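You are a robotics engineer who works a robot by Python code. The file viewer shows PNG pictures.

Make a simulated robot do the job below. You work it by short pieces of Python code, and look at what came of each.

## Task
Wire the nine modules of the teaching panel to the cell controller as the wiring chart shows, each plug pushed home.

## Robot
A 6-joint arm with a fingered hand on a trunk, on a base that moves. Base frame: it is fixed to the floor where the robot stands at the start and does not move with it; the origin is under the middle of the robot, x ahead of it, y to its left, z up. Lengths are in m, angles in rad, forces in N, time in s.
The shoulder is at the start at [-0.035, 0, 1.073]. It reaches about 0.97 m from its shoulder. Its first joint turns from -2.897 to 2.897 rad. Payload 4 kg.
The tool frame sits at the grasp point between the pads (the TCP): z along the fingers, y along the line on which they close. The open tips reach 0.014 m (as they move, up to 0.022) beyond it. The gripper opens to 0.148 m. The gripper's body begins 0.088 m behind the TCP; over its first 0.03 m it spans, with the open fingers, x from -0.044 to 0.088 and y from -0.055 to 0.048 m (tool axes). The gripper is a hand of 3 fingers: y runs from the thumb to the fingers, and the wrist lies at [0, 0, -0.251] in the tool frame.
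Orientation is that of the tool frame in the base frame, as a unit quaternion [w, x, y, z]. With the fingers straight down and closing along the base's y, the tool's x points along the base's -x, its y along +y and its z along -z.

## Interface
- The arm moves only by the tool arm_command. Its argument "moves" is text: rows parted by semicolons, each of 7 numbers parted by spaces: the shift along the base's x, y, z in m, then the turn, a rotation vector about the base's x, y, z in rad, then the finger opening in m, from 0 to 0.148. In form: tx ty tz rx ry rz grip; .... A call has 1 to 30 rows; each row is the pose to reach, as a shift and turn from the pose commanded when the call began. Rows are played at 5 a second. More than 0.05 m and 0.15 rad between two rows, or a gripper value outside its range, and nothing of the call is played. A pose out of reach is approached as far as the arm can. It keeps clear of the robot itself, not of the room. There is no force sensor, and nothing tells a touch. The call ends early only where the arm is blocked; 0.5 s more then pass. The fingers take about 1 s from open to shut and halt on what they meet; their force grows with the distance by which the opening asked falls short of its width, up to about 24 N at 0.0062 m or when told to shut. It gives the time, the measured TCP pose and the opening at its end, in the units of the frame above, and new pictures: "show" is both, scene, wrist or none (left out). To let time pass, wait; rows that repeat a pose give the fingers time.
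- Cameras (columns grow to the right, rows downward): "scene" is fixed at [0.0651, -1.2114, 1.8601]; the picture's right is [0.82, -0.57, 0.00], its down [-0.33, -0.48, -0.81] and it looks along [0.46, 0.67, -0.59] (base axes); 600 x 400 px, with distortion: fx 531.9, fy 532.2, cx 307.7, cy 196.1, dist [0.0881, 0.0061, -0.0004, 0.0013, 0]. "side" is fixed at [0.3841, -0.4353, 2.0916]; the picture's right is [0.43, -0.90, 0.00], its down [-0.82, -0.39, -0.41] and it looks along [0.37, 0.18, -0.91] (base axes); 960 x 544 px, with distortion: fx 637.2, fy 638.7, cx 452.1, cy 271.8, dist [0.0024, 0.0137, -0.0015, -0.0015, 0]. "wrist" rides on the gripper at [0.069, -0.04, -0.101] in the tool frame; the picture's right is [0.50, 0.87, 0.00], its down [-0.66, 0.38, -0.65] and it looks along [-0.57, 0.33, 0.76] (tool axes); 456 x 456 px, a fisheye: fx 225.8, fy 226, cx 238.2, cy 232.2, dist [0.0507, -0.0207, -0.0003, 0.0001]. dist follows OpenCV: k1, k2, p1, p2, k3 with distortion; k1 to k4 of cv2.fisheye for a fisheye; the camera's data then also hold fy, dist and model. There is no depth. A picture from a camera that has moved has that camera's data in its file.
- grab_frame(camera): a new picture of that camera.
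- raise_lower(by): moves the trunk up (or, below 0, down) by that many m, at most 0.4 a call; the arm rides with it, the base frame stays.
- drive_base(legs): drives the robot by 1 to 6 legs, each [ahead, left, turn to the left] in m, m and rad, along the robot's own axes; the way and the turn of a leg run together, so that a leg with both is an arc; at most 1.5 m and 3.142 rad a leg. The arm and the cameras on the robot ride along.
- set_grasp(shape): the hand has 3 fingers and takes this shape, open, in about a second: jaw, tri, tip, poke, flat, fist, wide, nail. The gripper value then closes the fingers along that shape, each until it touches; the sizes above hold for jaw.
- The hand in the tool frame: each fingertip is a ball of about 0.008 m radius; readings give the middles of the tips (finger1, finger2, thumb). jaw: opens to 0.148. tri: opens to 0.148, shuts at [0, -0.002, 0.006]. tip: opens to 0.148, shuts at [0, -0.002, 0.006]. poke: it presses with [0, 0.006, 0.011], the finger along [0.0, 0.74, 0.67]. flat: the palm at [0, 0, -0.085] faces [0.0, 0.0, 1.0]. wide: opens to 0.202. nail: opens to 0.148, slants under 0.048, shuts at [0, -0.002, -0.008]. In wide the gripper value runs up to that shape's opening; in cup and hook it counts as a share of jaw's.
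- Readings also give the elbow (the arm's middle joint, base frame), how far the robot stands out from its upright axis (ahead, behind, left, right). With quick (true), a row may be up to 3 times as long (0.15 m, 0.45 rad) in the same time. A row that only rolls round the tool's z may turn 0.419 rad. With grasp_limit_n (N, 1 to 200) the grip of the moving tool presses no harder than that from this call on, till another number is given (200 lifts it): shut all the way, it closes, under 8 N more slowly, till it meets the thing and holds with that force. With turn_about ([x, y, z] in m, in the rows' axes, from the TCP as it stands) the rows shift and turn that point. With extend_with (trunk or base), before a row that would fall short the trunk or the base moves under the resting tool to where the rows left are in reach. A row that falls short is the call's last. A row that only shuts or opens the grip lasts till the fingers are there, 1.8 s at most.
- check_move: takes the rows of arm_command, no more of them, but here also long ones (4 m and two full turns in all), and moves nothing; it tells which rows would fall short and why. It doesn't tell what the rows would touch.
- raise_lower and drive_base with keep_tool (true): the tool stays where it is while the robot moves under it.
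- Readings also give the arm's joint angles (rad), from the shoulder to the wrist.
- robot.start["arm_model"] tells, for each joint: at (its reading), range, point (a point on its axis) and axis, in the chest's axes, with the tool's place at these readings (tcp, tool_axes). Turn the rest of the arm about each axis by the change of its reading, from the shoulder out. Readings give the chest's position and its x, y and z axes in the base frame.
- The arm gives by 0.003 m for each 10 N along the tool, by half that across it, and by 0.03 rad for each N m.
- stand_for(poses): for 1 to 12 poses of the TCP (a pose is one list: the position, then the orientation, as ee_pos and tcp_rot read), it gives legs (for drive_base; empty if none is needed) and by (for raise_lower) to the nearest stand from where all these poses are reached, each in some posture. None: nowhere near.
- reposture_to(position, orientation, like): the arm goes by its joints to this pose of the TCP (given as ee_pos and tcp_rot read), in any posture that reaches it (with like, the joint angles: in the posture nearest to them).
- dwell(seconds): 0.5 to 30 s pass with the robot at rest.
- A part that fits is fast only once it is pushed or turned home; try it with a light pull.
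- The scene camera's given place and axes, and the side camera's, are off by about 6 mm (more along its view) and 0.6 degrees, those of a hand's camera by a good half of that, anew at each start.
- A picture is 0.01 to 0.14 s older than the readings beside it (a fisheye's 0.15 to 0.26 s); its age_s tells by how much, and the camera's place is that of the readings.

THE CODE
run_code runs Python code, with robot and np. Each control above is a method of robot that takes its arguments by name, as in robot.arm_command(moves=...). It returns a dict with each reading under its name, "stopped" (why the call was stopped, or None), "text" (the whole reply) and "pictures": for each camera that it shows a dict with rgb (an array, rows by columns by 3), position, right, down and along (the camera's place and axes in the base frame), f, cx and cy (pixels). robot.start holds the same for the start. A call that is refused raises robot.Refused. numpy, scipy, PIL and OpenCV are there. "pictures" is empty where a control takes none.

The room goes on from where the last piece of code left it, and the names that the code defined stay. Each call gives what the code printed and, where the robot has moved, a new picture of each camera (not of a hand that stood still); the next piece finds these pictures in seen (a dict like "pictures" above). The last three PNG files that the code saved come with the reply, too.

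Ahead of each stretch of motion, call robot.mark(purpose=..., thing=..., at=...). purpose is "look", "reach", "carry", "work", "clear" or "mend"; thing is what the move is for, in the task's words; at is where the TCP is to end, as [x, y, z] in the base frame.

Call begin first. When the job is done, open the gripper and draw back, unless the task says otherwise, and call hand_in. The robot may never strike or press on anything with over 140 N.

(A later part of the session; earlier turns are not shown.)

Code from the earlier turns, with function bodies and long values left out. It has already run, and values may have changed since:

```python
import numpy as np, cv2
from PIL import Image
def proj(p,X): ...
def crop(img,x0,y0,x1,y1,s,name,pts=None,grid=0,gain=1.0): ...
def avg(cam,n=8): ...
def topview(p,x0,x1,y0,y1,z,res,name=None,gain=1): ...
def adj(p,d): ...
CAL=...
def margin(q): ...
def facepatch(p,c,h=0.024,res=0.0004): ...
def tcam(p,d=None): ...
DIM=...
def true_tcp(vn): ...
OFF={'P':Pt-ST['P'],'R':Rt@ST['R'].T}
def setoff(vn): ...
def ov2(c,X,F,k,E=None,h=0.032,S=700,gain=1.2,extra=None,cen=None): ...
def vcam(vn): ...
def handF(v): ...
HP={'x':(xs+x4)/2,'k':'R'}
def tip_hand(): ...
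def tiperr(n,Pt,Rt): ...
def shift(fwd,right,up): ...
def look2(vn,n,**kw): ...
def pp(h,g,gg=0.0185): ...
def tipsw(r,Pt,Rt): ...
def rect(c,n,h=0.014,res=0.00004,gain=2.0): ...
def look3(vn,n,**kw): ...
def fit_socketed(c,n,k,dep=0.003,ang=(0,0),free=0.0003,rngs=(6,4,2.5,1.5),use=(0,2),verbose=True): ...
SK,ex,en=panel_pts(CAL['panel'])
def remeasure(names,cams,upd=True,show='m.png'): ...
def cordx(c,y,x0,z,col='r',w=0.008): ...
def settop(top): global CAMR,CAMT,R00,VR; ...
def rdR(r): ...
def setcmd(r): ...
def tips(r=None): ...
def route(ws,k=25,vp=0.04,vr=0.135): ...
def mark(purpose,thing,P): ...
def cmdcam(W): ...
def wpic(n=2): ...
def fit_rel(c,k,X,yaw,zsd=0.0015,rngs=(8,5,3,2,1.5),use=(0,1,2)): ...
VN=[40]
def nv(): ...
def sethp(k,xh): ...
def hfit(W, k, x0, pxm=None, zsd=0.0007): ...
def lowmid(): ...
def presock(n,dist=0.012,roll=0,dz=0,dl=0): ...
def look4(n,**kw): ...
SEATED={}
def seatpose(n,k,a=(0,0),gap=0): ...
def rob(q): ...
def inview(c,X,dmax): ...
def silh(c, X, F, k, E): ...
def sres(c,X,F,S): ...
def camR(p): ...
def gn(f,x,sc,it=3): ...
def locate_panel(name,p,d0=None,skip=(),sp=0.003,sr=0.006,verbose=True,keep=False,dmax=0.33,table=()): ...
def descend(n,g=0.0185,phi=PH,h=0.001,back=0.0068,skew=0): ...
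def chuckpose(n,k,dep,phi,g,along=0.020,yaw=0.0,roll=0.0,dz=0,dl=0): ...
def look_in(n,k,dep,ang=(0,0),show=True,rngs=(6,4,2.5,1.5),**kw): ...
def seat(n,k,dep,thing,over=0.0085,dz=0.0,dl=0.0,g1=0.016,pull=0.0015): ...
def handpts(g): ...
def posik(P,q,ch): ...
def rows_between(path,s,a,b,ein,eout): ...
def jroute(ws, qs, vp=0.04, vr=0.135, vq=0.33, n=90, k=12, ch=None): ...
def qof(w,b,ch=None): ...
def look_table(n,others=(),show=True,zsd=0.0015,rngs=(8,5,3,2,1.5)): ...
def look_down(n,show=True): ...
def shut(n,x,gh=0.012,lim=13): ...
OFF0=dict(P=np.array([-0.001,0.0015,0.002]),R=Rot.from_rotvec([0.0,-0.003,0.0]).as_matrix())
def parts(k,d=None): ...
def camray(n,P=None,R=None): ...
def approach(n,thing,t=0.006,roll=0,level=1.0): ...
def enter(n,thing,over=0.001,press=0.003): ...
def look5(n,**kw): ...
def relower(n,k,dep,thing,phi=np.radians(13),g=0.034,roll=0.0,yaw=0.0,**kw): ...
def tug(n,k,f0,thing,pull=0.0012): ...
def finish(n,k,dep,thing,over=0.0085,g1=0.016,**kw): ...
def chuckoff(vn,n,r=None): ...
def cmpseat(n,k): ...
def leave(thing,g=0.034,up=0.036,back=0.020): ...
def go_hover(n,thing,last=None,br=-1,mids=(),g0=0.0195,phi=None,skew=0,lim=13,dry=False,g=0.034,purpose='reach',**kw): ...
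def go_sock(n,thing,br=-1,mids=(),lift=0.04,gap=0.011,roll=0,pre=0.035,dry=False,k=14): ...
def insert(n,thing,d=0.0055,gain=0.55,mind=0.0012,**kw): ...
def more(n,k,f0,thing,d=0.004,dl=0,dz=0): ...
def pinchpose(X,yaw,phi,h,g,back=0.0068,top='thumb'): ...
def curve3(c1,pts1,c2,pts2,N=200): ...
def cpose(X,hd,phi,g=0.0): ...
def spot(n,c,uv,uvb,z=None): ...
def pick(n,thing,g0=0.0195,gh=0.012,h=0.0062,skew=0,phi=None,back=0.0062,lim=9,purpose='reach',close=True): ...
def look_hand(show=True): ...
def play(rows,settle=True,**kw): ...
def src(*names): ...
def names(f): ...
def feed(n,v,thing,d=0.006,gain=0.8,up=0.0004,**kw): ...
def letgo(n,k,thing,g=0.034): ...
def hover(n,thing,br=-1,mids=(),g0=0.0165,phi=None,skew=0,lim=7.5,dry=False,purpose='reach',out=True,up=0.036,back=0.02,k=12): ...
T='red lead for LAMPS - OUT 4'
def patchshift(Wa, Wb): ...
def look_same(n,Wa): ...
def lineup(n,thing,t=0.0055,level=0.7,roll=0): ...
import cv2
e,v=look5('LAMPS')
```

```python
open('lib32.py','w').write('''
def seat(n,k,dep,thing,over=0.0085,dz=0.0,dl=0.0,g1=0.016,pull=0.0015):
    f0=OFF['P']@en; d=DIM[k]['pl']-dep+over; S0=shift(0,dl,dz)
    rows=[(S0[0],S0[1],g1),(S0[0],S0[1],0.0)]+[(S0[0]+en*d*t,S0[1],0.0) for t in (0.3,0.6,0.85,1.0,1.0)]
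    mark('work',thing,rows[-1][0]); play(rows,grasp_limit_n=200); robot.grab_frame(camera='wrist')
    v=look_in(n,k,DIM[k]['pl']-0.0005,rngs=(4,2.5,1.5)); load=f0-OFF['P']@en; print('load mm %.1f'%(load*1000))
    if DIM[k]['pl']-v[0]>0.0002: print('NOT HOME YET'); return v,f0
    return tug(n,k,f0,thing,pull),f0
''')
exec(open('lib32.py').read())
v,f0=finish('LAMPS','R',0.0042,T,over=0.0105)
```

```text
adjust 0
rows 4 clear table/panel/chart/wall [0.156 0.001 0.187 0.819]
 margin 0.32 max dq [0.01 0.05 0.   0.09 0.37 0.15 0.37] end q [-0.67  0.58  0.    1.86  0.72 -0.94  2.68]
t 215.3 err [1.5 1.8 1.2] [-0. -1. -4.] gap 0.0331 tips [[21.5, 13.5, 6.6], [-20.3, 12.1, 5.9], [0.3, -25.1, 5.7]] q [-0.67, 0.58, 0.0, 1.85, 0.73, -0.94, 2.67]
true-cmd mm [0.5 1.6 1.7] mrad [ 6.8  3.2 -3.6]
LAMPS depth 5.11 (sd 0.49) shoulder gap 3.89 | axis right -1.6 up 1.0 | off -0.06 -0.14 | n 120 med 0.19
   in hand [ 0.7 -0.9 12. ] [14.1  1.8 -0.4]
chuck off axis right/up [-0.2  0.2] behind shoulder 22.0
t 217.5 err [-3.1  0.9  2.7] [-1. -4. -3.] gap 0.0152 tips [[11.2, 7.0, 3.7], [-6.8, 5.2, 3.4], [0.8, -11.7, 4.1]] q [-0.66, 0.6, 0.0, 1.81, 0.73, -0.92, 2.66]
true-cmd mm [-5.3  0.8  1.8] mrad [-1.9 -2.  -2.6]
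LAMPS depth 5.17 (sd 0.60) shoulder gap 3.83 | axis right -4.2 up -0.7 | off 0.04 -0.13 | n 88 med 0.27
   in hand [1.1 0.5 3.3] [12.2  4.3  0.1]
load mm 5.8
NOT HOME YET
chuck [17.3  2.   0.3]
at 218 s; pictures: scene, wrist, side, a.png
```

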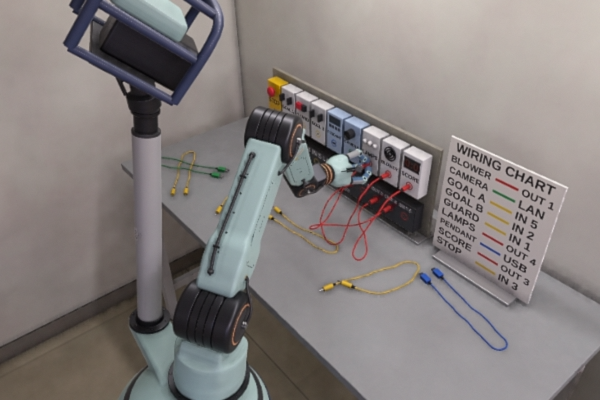

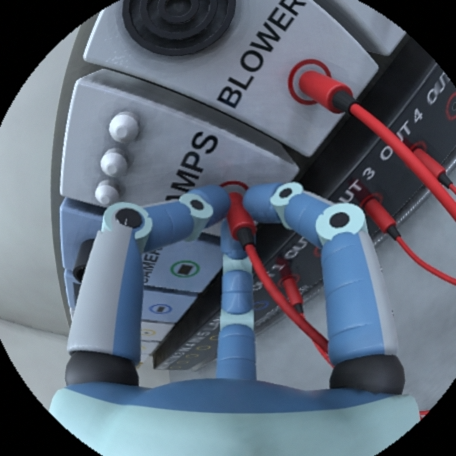

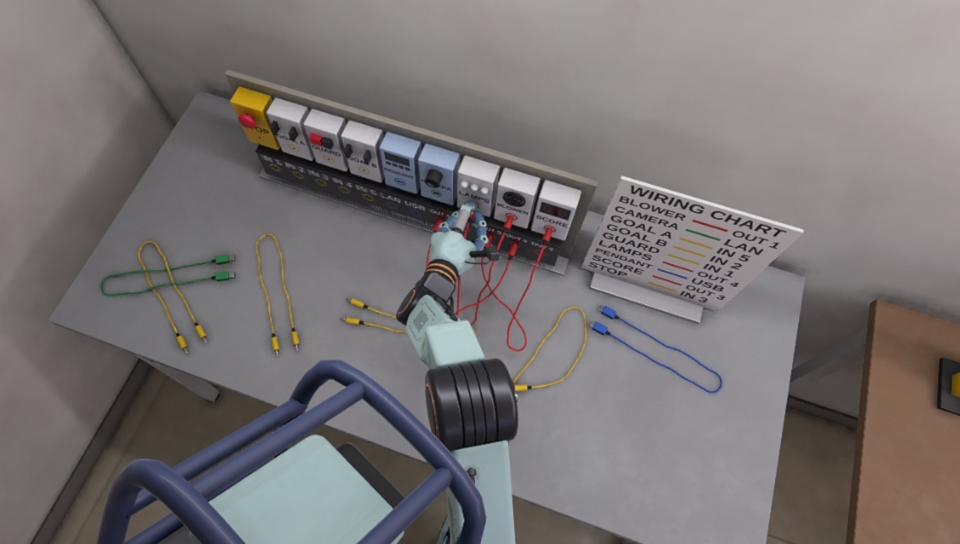

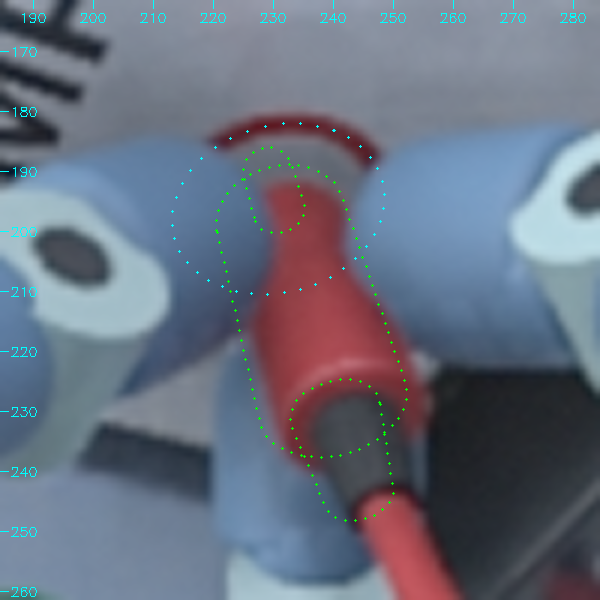

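```python
U=shift(-0.0055,0,0); O=(U[0],U[1],0.026); B=shift(-0.0264,0,0); B=(B[0],B[1],0.026)
mark('mend',T+' (grip behind the body to press home)',B[0]); play([U,O,((O[0]+B[0])/2,B[1],0.026),B]); robot.grab_frame(camera='wrist')
v=look_in('LAMPS','R',0.0052,ang=(0,0.02)); Pt,Rt=true_tcp('W%d'%VN[0]); m=Pt+Rt@np.array([0,0,0.004])-SK['LAMPS']
print('right/up',m@ex*1e3,m[2]*1e3,'behind shoulder',(-m@en-0.009+v[0])*1e3)
```

```text
t 219.4 err [2.8 0.4 4.2] [-4.  1. -2.] gap 0.0258 tips [[18.4, 9.9, 6.6], [-17.8, 10.0, 6.4], [-0.8, -21.2, 6.3]] q [-0.68, 0.57, 0.0, 1.88, 0.74, -0.96, 2.68]
true-cmd mm [1.  0.4 1.6] mrad [-0.3 -0.5 -2.3]
LAMPS depth 5.39 (sd 0.56) shoulder gap 3.61 | axis right -3.5 up 0.3 | off 0.10 -0.17 | n 116 med 0.12
   in hand [-0.  -3.9 23.1] [13.3  3.6  0. ]
right/up 1.1880395228255411 0.19819728518921664 behind shoulder 33.452456771438406
at 219 s; pictures: scene, wrist, side, a.png
```

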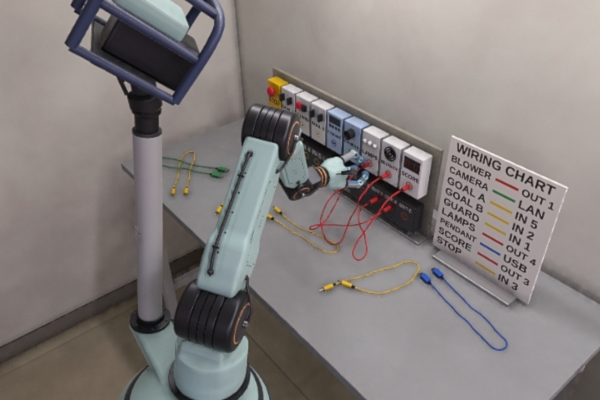

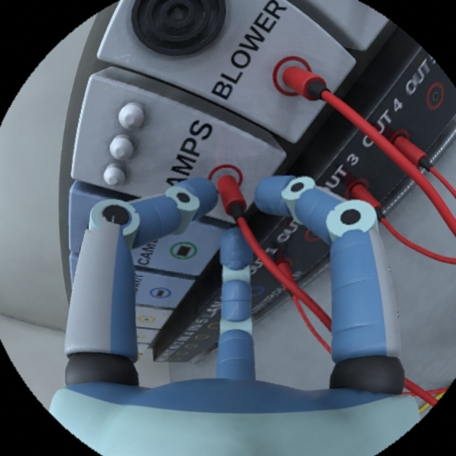

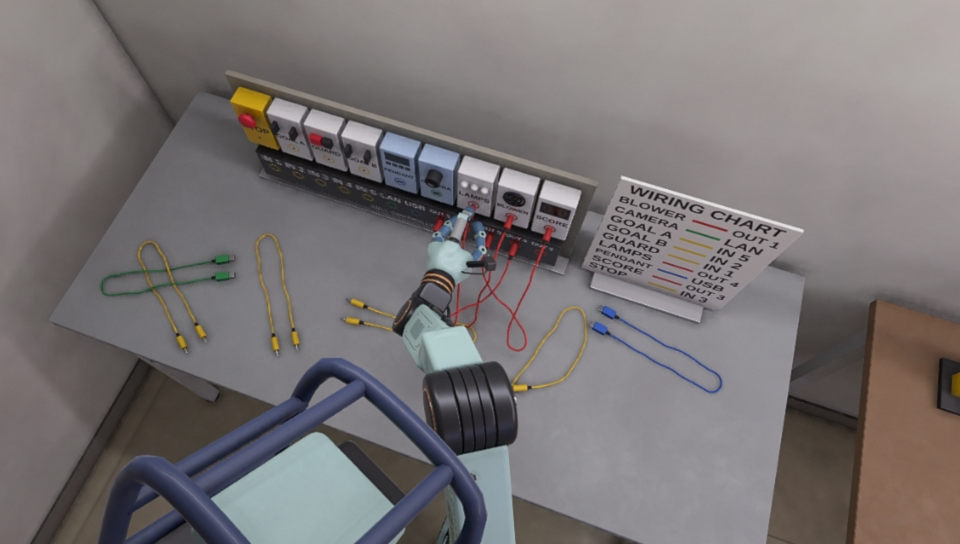

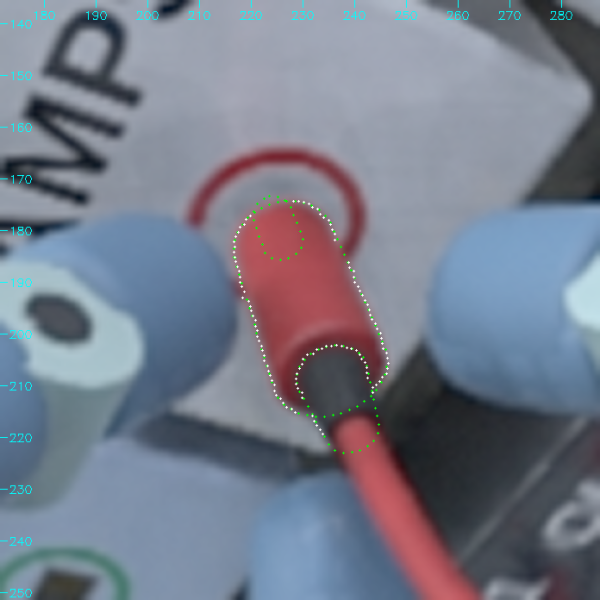

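```python
f0=OFF['P']@en; S0=shift(-0.001,-0.0014,-0.0002); d=0.0145
rows=[(S0[0],S0[1],0.014),(S0[0],S0[1],0.0)]+[(S0[0]+en*d*t,S0[1],0.0) for t in (0.25,0.55,0.8,1.0,1.0)]
mark('work',T,rows[-1][0]); play(rows,grasp_limit_n=200); robot.grab_frame(camera='wrist')
v=look_in('LAMPS','R',0.008,rngs=(5,3,2,1.5)); print('load',(f0-OFF['P']@en)*1e3)
```

```text
t 221.7 err [-5.6  1.3  3.1] [-3.  4. -3.] gap 0.0094 tips [[9.5, 6.6, 5.2], [-8.3, 4.3, 4.9], [-0.2, -11.8, 4.8]] q [-0.68, 0.58, 0.0, 1.86, 0.74, -0.94, 2.67]
true-cmd mm [-6.3  0.3  1.5] mrad [-1.8  3.4 -2.7]
LAMPS depth 9.40 (sd 0.60) shoulder gap -0.40 | axis right -0.5 up 1.5 | off 0.11 -0.11 | n 45 med 0.16
   in hand [ 0.9 -3.6 20.9] [14.7  0.6  0.1]
load 7.317573275972178
at 222 s; pictures: scene, wrist, side, a.png
```

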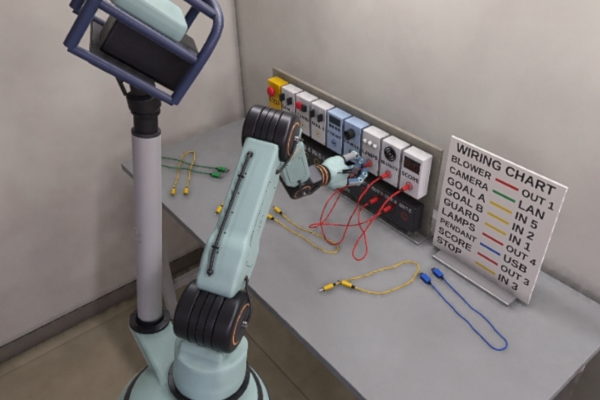

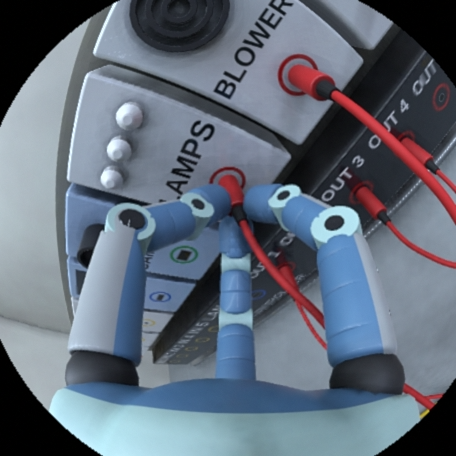

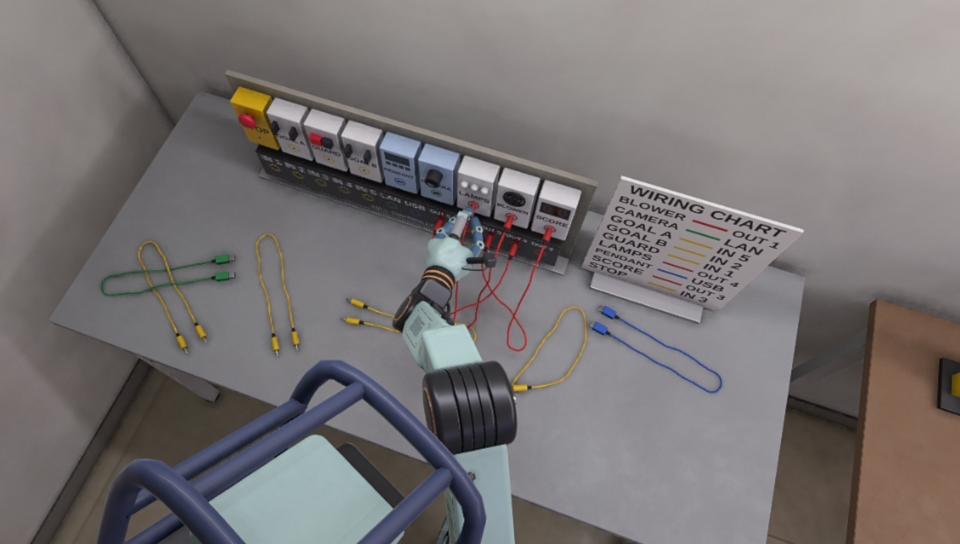

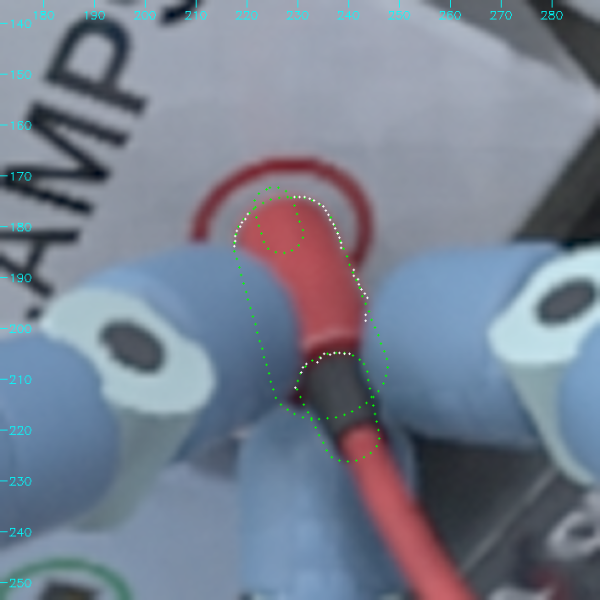

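```python
B=shift(0.003,0,0); mark('work',T,B[0]); play([B]); robot.grab_frame(camera='wrist')
v=look_in('LAMPS','R',0.0095,rngs=(3,2,1.5),show=False); print('load',(f0-OFF['P']@en)*1e3)
v=tug('LAMPS','R',f0,T,pull=0.002)
```

```text
t 222.6 err [-7.4 -0.3  2.1] [-3.  4. -3.] gap 0.009 tips [[10.7, 8.2, 5.1], [-8.3, 4.3, 4.9], [0.1, -11.1, 4.8]] q [-0.67, 0.58, 0.0, 1.85, 0.74, -0.93, 2.66]
true-cmd mm [-9.   0.6  1.7] mrad [-2.6  3.7 -2.8]
LAMPS depth 9.47 (sd 0.59) shoulder gap -0.47 | axis right -0.1 up 1.9 | off 0.05 -0.11 | n 42 med 0.17
   in hand [ 1.4 -3.3 20.7] [15.1  0.3  0.1]
load 9.989786383330745
t 223.5 err [2.1 1.4 1. ] [-3. -0. -3.] gap 0.0089 tips [[9.8, 6.2, 5.5], [-7.3, 3.1, 3.3], [-0.5, -13.7, 6.1]] q [-0.68, 0.58, 0.0, 1.87, 0.74, -0.95, 2.68]
true-cmd mm [0.8 1.1 1.2] mrad [-0.9  0.4 -2.5]
LAMPS depth 9.33 (sd 0.62) shoulder gap -0.33 | axis right -1.2 up 1.7 | off 0.09 -0.14 | n 41 med 0.13
   in hand [ 1.2 -4.2 22.6] [14.8  1.4  0.1]
pull mm -0.2
at 223 s; pictures: scene, wrist, side, a.png
```

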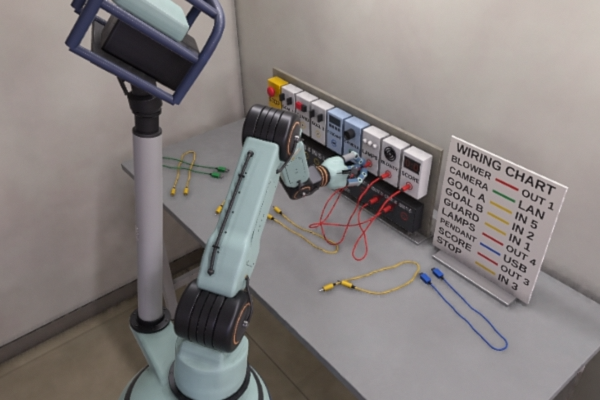

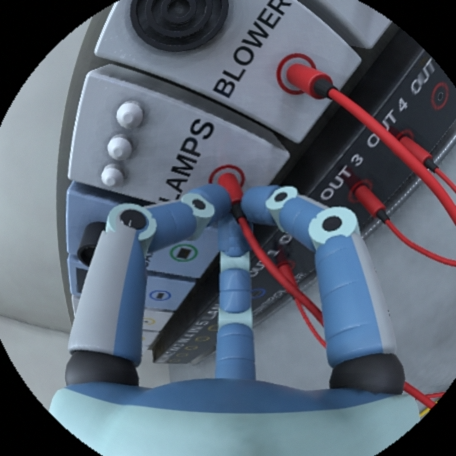

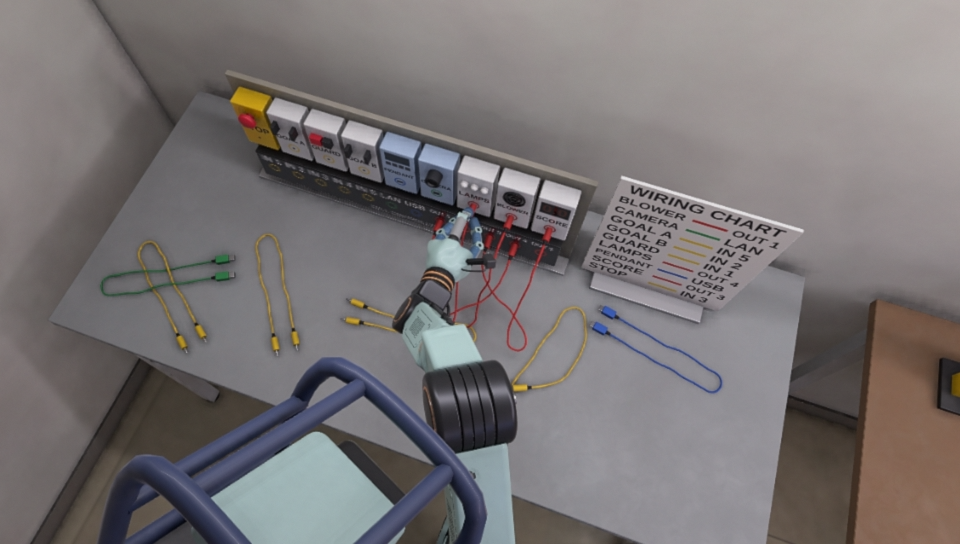

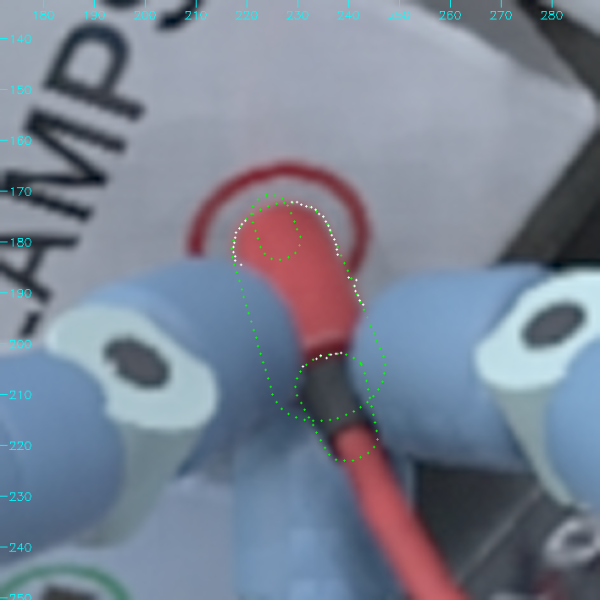

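```python
v=letgo('LAMPS','R',T,g=0.03)
src('facepatch','parts','find_edges','eres2','fit_dims','fit_flat','handF','pinpts','bootpts')
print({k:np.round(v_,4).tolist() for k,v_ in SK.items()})
```

```text
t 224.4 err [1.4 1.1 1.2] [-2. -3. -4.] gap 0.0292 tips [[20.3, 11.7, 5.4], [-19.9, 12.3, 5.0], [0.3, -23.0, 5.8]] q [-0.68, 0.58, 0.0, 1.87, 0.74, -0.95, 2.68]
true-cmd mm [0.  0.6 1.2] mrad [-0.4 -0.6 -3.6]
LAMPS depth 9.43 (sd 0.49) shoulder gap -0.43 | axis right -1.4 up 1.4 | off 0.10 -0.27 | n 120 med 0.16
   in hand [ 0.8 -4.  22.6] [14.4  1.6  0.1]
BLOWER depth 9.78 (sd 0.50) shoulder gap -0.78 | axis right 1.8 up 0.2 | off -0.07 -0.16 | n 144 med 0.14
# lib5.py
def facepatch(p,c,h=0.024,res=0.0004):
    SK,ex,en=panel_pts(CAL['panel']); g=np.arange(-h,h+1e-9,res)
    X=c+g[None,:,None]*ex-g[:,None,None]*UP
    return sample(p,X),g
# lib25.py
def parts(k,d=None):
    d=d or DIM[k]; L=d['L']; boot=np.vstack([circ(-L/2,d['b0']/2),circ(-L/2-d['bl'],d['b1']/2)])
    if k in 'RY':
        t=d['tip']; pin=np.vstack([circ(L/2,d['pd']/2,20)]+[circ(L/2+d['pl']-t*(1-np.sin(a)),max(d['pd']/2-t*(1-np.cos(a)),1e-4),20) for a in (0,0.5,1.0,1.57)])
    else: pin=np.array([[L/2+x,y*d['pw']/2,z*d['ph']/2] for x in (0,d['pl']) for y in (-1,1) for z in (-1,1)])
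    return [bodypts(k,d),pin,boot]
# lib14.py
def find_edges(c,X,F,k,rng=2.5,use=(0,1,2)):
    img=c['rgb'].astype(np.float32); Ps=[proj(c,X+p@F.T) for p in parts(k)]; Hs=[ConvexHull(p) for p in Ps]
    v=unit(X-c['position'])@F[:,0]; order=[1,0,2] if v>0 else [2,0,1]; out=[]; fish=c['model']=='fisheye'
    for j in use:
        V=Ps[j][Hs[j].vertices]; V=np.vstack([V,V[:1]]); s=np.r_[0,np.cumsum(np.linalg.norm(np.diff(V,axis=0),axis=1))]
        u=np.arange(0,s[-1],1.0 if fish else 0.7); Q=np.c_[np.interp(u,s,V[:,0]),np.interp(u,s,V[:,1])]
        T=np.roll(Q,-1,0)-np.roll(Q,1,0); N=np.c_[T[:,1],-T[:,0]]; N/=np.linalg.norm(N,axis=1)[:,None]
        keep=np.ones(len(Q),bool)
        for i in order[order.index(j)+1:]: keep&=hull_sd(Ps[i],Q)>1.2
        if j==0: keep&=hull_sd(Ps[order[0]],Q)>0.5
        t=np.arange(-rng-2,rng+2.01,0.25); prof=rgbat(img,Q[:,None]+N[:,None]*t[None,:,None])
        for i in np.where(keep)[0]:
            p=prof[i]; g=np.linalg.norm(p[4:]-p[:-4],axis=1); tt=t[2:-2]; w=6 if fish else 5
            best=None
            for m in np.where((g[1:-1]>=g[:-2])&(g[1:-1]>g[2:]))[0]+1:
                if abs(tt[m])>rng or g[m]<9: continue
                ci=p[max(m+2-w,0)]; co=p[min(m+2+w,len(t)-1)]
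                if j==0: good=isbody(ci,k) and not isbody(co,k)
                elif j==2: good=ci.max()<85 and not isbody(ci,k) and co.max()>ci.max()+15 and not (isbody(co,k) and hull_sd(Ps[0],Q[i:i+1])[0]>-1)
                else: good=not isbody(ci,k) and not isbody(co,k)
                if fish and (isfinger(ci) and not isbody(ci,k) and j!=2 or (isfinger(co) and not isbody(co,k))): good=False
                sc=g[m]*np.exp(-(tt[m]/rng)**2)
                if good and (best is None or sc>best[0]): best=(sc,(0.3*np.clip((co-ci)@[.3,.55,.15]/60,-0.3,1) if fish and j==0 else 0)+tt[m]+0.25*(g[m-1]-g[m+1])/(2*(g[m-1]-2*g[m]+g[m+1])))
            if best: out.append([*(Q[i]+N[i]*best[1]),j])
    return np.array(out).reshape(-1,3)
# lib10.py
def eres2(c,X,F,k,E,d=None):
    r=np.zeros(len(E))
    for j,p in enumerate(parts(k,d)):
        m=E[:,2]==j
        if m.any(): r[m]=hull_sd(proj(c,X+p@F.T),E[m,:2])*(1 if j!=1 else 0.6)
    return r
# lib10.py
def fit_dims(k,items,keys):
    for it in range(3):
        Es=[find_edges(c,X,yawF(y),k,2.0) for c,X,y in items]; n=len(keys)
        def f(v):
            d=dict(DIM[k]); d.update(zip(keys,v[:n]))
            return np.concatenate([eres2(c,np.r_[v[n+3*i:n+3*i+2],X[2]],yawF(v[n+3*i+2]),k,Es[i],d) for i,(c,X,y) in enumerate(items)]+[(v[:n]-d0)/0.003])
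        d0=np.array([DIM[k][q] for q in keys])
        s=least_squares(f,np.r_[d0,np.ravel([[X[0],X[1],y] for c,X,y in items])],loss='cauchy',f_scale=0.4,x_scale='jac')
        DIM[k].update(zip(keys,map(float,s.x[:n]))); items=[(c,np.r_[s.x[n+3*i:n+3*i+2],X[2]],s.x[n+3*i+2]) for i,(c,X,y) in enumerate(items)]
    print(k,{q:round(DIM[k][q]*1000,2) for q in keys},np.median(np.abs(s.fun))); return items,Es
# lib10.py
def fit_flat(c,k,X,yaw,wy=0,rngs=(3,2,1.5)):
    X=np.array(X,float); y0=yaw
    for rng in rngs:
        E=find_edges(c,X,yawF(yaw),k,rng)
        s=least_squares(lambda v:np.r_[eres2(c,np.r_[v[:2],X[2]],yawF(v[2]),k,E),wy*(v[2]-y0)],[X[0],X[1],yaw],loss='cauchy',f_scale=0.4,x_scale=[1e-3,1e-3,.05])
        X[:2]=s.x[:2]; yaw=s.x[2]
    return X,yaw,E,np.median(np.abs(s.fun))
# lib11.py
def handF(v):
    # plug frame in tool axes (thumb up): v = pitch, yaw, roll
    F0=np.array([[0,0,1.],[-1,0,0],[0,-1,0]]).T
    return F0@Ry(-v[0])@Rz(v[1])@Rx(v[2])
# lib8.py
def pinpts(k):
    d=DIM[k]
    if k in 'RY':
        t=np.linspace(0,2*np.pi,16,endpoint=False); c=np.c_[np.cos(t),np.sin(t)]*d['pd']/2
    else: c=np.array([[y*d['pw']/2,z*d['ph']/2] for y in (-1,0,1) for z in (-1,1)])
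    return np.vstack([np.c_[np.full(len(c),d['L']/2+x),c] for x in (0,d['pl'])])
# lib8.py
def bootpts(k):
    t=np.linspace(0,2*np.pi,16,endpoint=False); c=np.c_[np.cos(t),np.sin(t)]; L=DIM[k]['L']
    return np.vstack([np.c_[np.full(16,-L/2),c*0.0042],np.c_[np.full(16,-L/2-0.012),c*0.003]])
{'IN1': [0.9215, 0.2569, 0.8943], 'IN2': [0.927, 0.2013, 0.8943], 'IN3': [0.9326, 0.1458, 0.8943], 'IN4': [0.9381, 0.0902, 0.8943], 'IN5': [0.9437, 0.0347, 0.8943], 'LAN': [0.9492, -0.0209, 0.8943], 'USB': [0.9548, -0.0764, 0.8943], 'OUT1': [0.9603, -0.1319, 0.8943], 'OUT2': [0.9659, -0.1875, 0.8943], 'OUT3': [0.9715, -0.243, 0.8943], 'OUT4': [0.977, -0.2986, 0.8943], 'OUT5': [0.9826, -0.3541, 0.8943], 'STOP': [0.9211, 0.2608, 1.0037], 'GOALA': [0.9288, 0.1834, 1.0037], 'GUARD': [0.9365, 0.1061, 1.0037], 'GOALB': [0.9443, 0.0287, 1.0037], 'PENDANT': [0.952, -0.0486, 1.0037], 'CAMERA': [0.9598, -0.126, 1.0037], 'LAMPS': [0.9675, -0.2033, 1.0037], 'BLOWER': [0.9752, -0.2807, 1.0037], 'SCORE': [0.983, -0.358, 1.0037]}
at 224 s; pictures: scene, wrist, side, a.png
```

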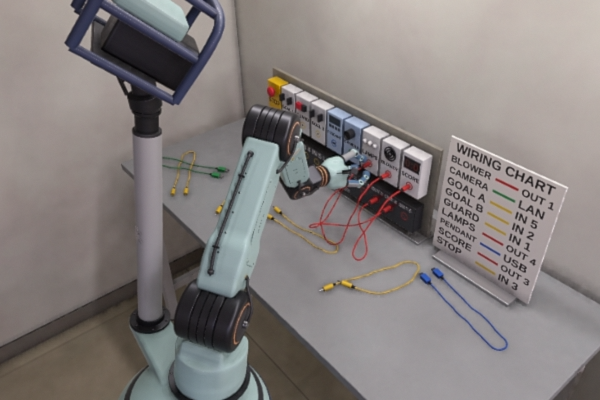

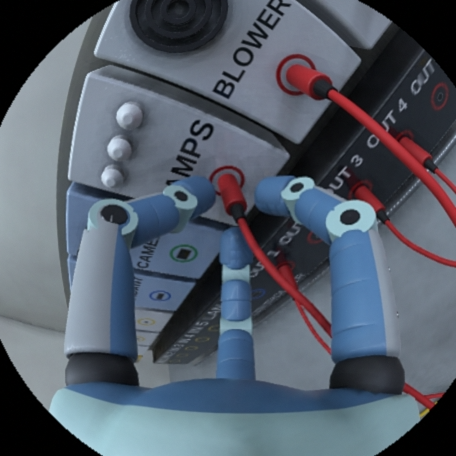

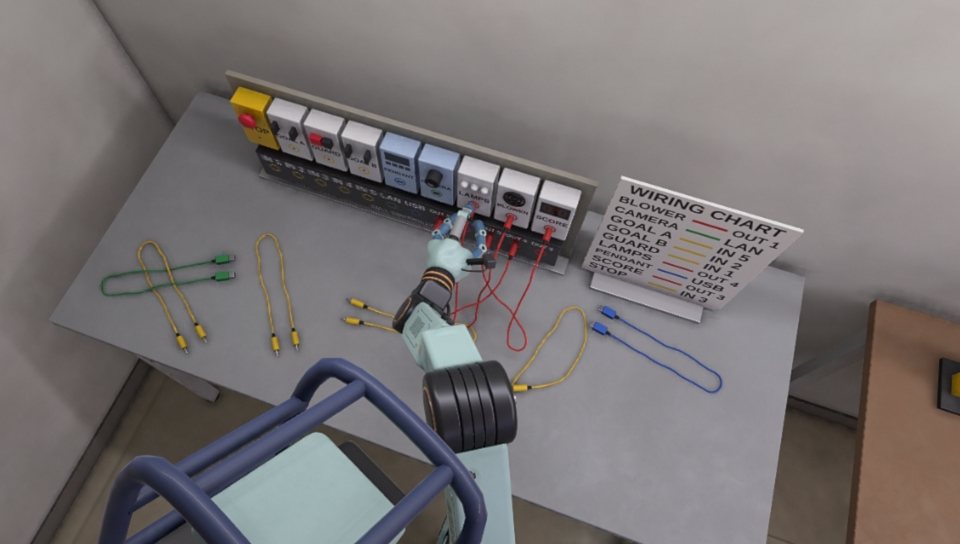

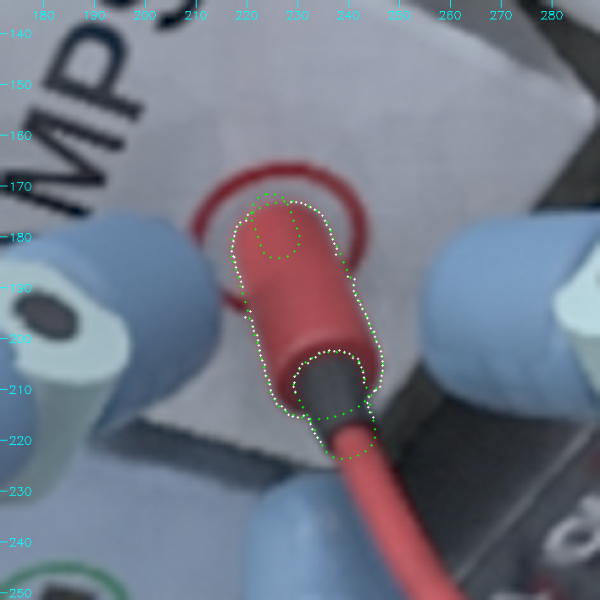

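```python
SEATED['LAMPS']='R'
c=vcam('W%d'%VN[0]); S=adj(avg('side',6),CAL['S']); C=adj(avg('scene',6),CAL['C'])
rowsI=[]
for cam in (c,C,S):
    r_=[]
    for n in ['PENDANT','CAMERA','LAN','USB']:
        im,g_=facepatch(cam,SK[n],h=0.018,res=0.0001); im=np.clip(im.astype(float)*(2.5 if n in('LAN','USB') else 1.3),0,255).astype(np.uint8); r_.append(im)
    rowsI.append(np.hstack(r_))
Image.fromarray(np.vstack(rowsI)).save('a.png')
remeasure(['Ba','Bb','Ga','Gb'],[S,C])
topview(S,0.45,1.05,-0.85,0.45,0.825,0.001,'t.png')
```

```text
Ba [ 0.9491 -0.5325  0.8268] yaw 82.8 moved mm [-0.3  1.5] deg -0.2 n [86, 56] med 0.27
Bb [ 0.9074 -0.5292  0.8271] yaw 81.8 moved mm [-0.2  0.4] deg -1.2 n [78, 53] med 0.24
Ga [0.7002 0.2706 0.8272] yaw -54.9 moved mm [ 1.5 -3.2] deg 1.6 n [79, 46] med 0.32
Gb [0.6656 0.248  0.8277] yaw -57.7 moved mm [ 0.8 -3.3] deg 2.5 n [87, 39] med 0.27
at 224 s; pictures: a.png, m.png, t.png
```

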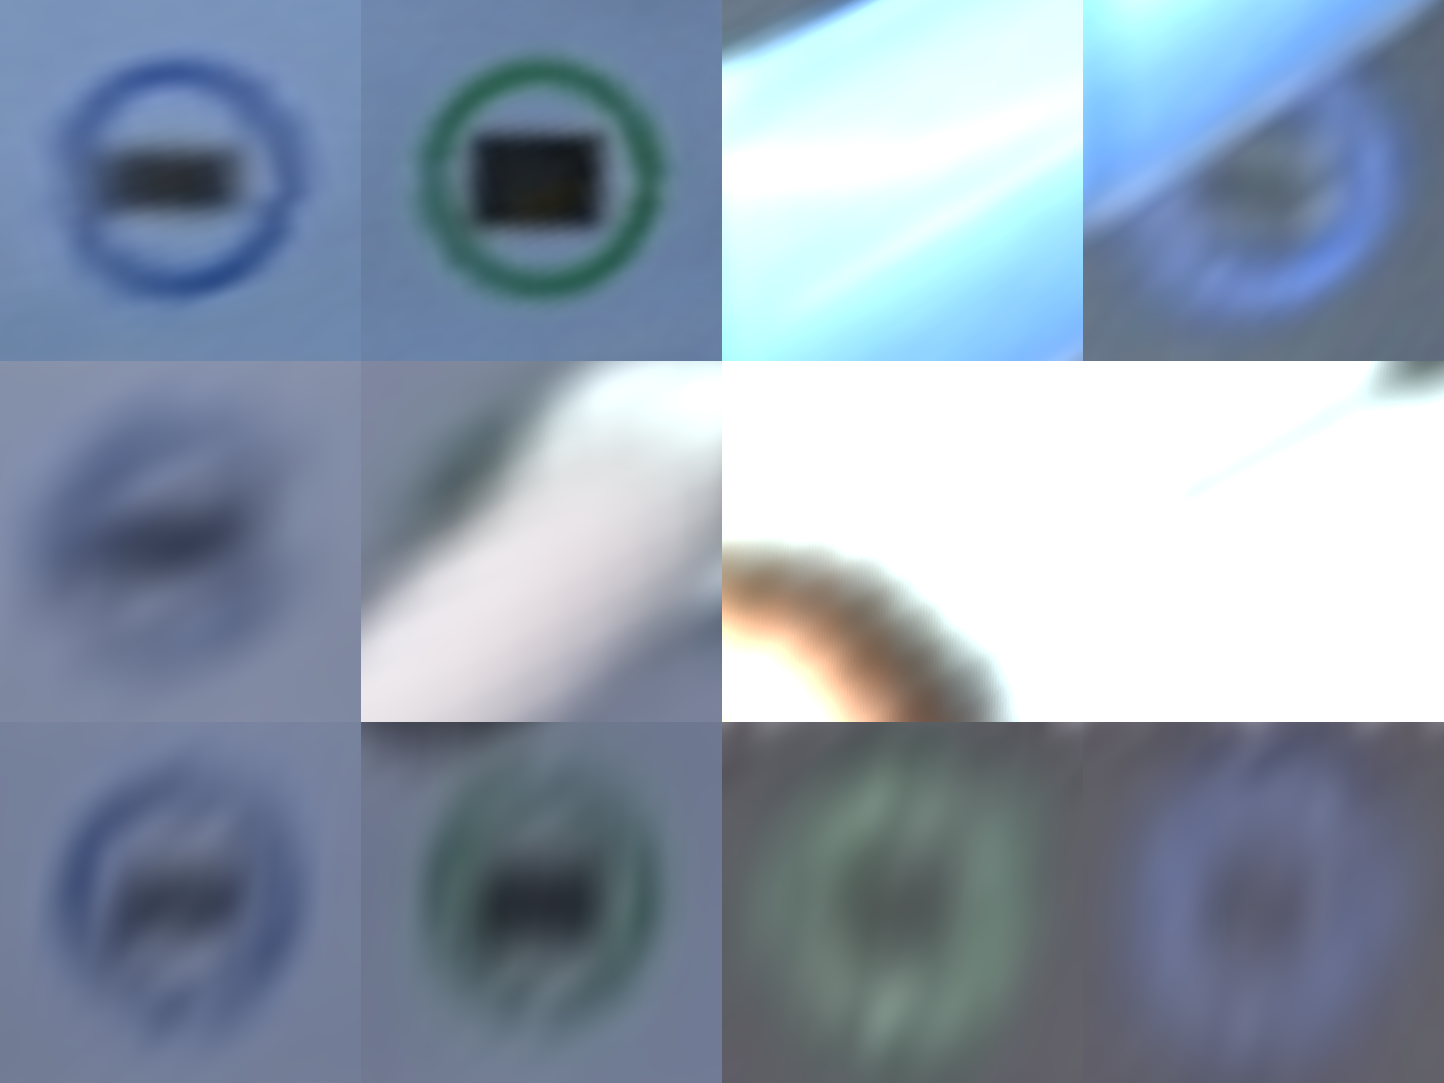

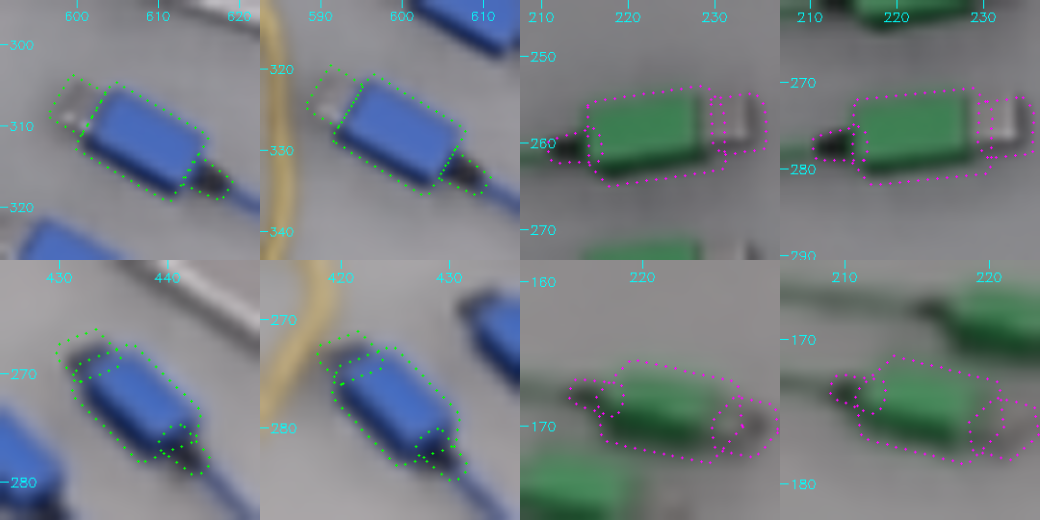

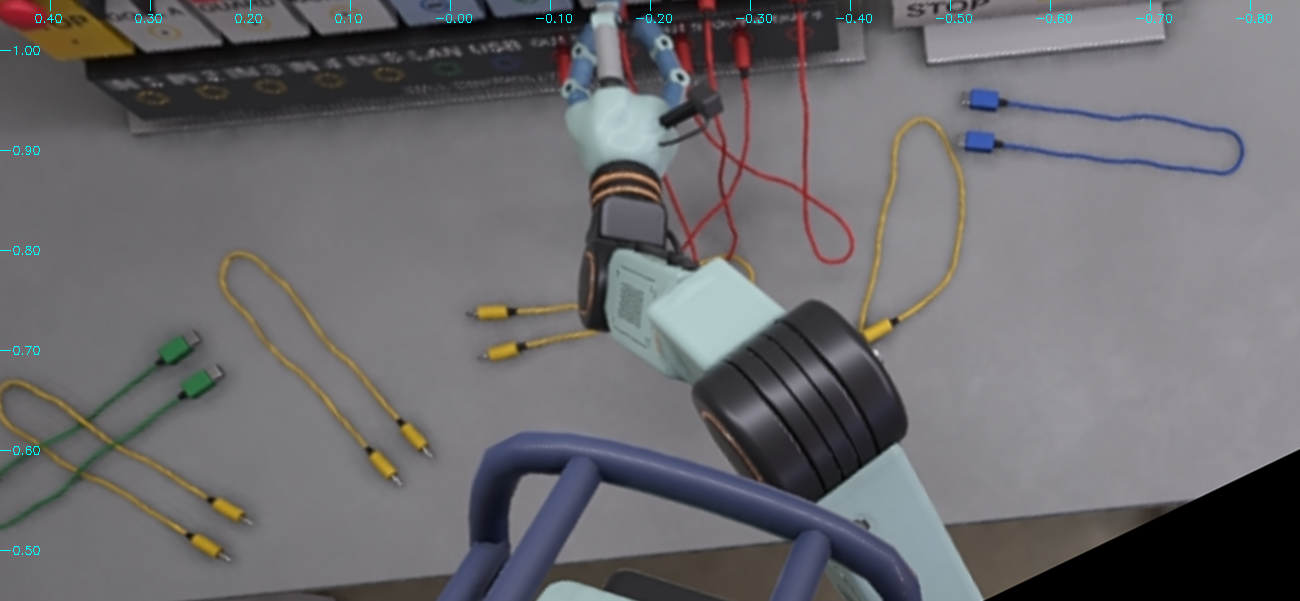

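```python
crop(C['rgb'],305,250,435,310,10,'c.png',grid=10)
spot('Y4b',C,(346.5,284),(360,290))
spot('Y4a',C,(327.5,286.5),(340,282))
remeasure(['Y4a','Y4b'],[C])
OFF.update(OFF0)
xo=np.r_[np.array([-0.2,2.0,11.5])/1e3,np.radians([38,0,0])]; HPs=dict(HP); sethp('Y',xo)
for n in ['IN5','USB']:
    for dist in (0.045,-0.006):
        q=qof(presock(n,dist),-1); print(n,dist,np.round(q,2),round(margin(q),2))
    q=qof(chuckpose(n,'Y',0.02,np.radians(13),0.0,along=0.034),-1); print(np.round(q,2),round(margin(q),2))
print(robot.start['arm_model'])
```

```text
Y4b [ 0.7167 -0.4275  0.8271] yaw 114.8 moved mm [-1.7  0. ] deg 1.7 n [28] med 0.16
Y4a [ 0.6686 -0.4083  0.8271] yaw 169.2 moved mm [-2.4 -2.2] deg -2.2 n [46] med 0.13
Y4a [ 0.6698 -0.4084  0.8271] yaw 169.7 moved mm [ 1.2 -0.2] deg 0.5 n [46] med 0.15
Y4b [ 0.7171 -0.4277  0.8271] yaw 115.5 moved mm [ 0.4 -0.3] deg 0.7 n [27] med 0.16
IN5 0.045 [-0.99  0.96  0.    1.13  1.77 -0.77  1.81] 1.09
IN5 -0.006 [-0.93  1.07  0.    0.89  1.9  -0.76  1.6 ] 0.85
[-0.96  1.16  0.    1.05  1.15 -0.97  2.3 ] 0.7
USB 0.045 [-0.86  0.75  0.    1.55  1.46 -0.66  2.12] 0.88
USB -0.006 [-0.8   0.83  0.    1.37  1.57 -0.61  1.95] 1.06
[-0.83  0.96  0.    1.48  0.9  -1.02  2.6 ] 0.4
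{'at': [-0.43424, -0.15568, 0.0, 1.46189, -0.07156, 1.68075, -1.14965], 'range': [[-2.86234, 2.86234], [-1.46608, 2.05949], [0.0, 0.0], [0.03491, 2.56563], [-2.86234, 2.86234], [-2.00713, 2.00713], [-3.00197, 3.00197]], 'point': [[0.03, 0.0, -0.1675], [0.03, 0.0, 0.0], [0.0142, -0.0073, 0.111], [0.0114, -0.0086, 0.3758], [0.0992, 0.0321, 0.4414], [0.305, 0.1275, 0.5029], [0.3168, 0.1275, 0.4339]], 'axis': [[0.0, 0.0, -1.0], [-0.4208, 0.9072, 0.0], [0.0, 0.0, 0.0], [-0.4208, 0.9072, 0.0], [0.8756, 0.4061, 0.2616], [-0.4027, 0.9127, -0.0691], [0.1691, 0.0, -0.9856]], 'slides': [False, False, False, False, False, False, False], 'tcp': [0.3474, 0.1276, 0.2558], 'tool_axes': [[-0.9856, 0.0002, -0.1691], [0.0002, 1.0, 0.0001], [0.1691, 0.0, -0.9856]]}
at 224 s; pictures: c.png, m.png
```

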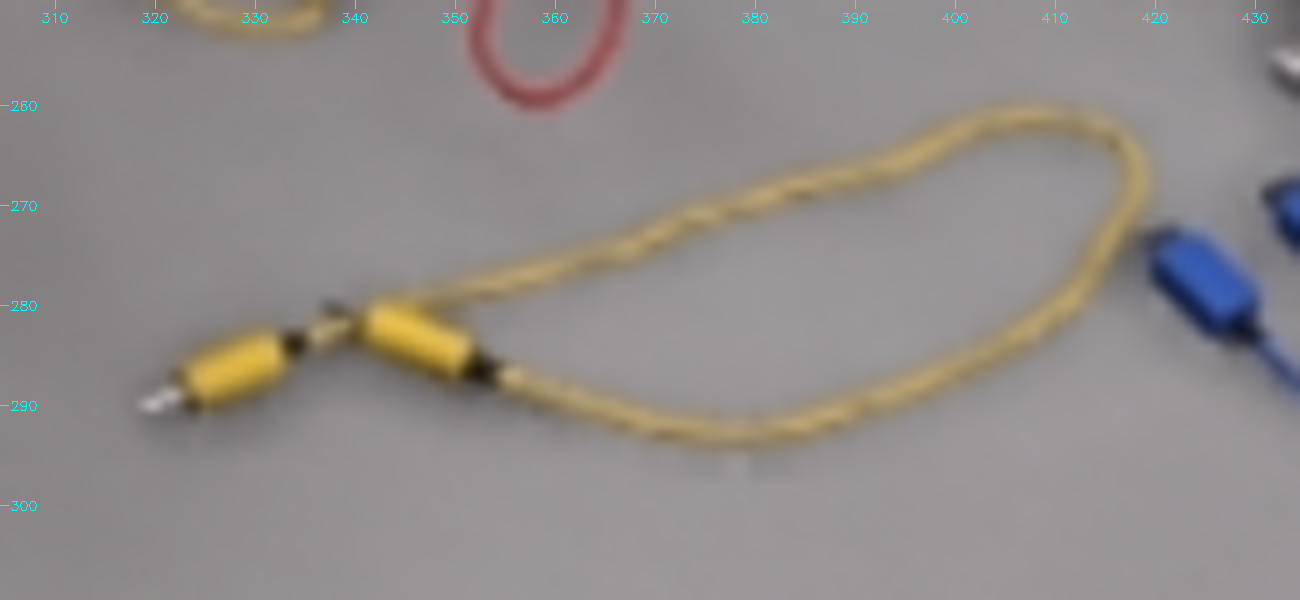

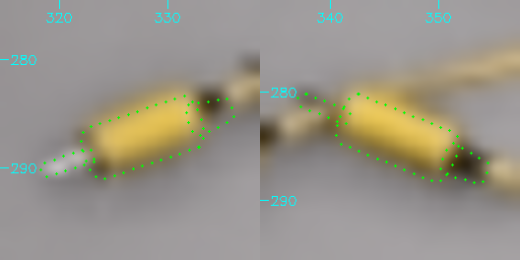

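```python
T='yellow lead for GOAL A - IN 5'
rows=hover('Y4b',T,br=1,mids=[(0.84,-0.25,1.05),(0.76,-0.38,0.98)],dry=True)
print([round(float(np.degrees(np.arctan2(r_[1][1,2],r_[1][0,2])))) for r_ in rows])
print([np.round(r_[0]-r_[1][:,2]*0.251,2).tolist() for r_ in rows])
```

```text
crossing at row 9 q6 -0.036 -> 0.109 q5,q7 [0.76 1.75]
rows 21 clear [0.019 0.025 0.164 0.818] margin 0.31 min|q6| 0.01 end q [0.19 0.7  0.   1.73 0.74 1.3  0.43]
[[-0.68  0.58  0.    1.88  0.72 -0.95  2.69]
 [-0.71  0.48  0.    1.94  0.78 -0.94  2.64]
 [-0.54  0.13  0.    2.09  0.76 -0.18  1.91]
 [-0.13  0.1   0.    2.12  0.74  0.59  1.19]
 [ 0.2   0.63  0.    1.74  0.73  1.35  0.47]
 [ 0.19  0.7   0.    1.73  0.74  1.3   0.43]]
[(0.924, -0.208, 1.016), (0.908, -0.212, 1.037), (0.896, -0.218, 1.041), (0.885, -0.224, 1.043), (0.873, -0.231, 1.045), (0.862, -0.237, 1.047), (0.85, -0.244, 1.048), (0.838, -0.255, 1.046), (0.825, -0.274, 1.037), (0.81, -0.298, 1.024), (0.796, -0.322, 1.011), (0.78, -0.347, 0.998), (0.766, -0.371, 0.984), (0.757, -0.389, 0.969), (0.751, -0.403, 0.954), (0.746, -0.417, 0.939), (0.741, -0.429, 0.925), (0.737, -0.442, 0.911), (0.732, -0.453, 0.894), (0.73, -0.458, 0.87), (0.73, -0.458, 0.857)]
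elev [13, 15, 20, 24, 28, 31, 35, 39, 43, 49, 53, 57, 61, 62, 60, 57, 52, 47, 41, 38, 38]
[6, 7, 9, 12, 15, 19, 22, 26, 29, 33, 39, 47, 58, 71, 85, 96, 104, 110, 114, 115, 116]
[[0.68, -0.23, 1.07], [0.67, -0.24, 1.1], [0.66, -0.26, 1.13], [0.66, -0.27, 1.14], [0.66, -0.29, 1.16], [0.66, -0.31, 1.18], [0.66, -0.32, 1.19], [0.66, -0.34, 1.2], [0.67, -0.36, 1.21], [0.67, -0.39, 1.21], [0.68, -0.42, 1.21], [0.69, -0.45, 1.21], [0.7, -0.48, 1.2], [0.72, -0.5, 1.19], [0.74, -0.53, 1.17], [0.76, -0.55, 1.15], [0.78, -0.58, 1.12], [0.8, -0.6, 1.09], [0.81, -0.63, 1.06], [0.82, -0.64, 1.02], [0.82, -0.64, 1.01]]
at 224 s; pictures: none, as the robot has not moved
```

```python
hover('Y4b',T,br=1,mids=[(0.84,-0.25,1.055),(0.76,-0.38,0.98)])
look_table('Y4b')
```

```text
crossing at row 9 q6 -0.036 -> 0.108 q5,q7 [0.76 1.75]
rows 21 clear [0.019 0.025 0.164 0.818] margin 0.31 min|q6| 0.01 end q [0.19 0.7  0.   1.73 0.74 1.3  0.43]
t 229.2 err [1.9 1.6 0.9] [ 4.  4. -5.] gap 0.0174 tips [[14.2, 8.1, 5.8], [-13.8, 7.5, 5.9], [0.1, -17.0, 6.0]] q [0.19, 0.7, 0.0, 1.72, 0.74, 1.31, 0.44]
W109 sd [3. 3. 3. 6. 6. 6.] {} med 0.00
true-cmd mm [2.1 2.7 2.2] mrad [ 2.9  4.7 -5.9]
W109 Y4b shift [-2.8  4.3 -1.5] yaw 120.9 (was 115.5) sd [1.1 0.7 1.1 9.3] med 0.24 75
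at 229 s; pictures: scene, wrist, side, a.png
```

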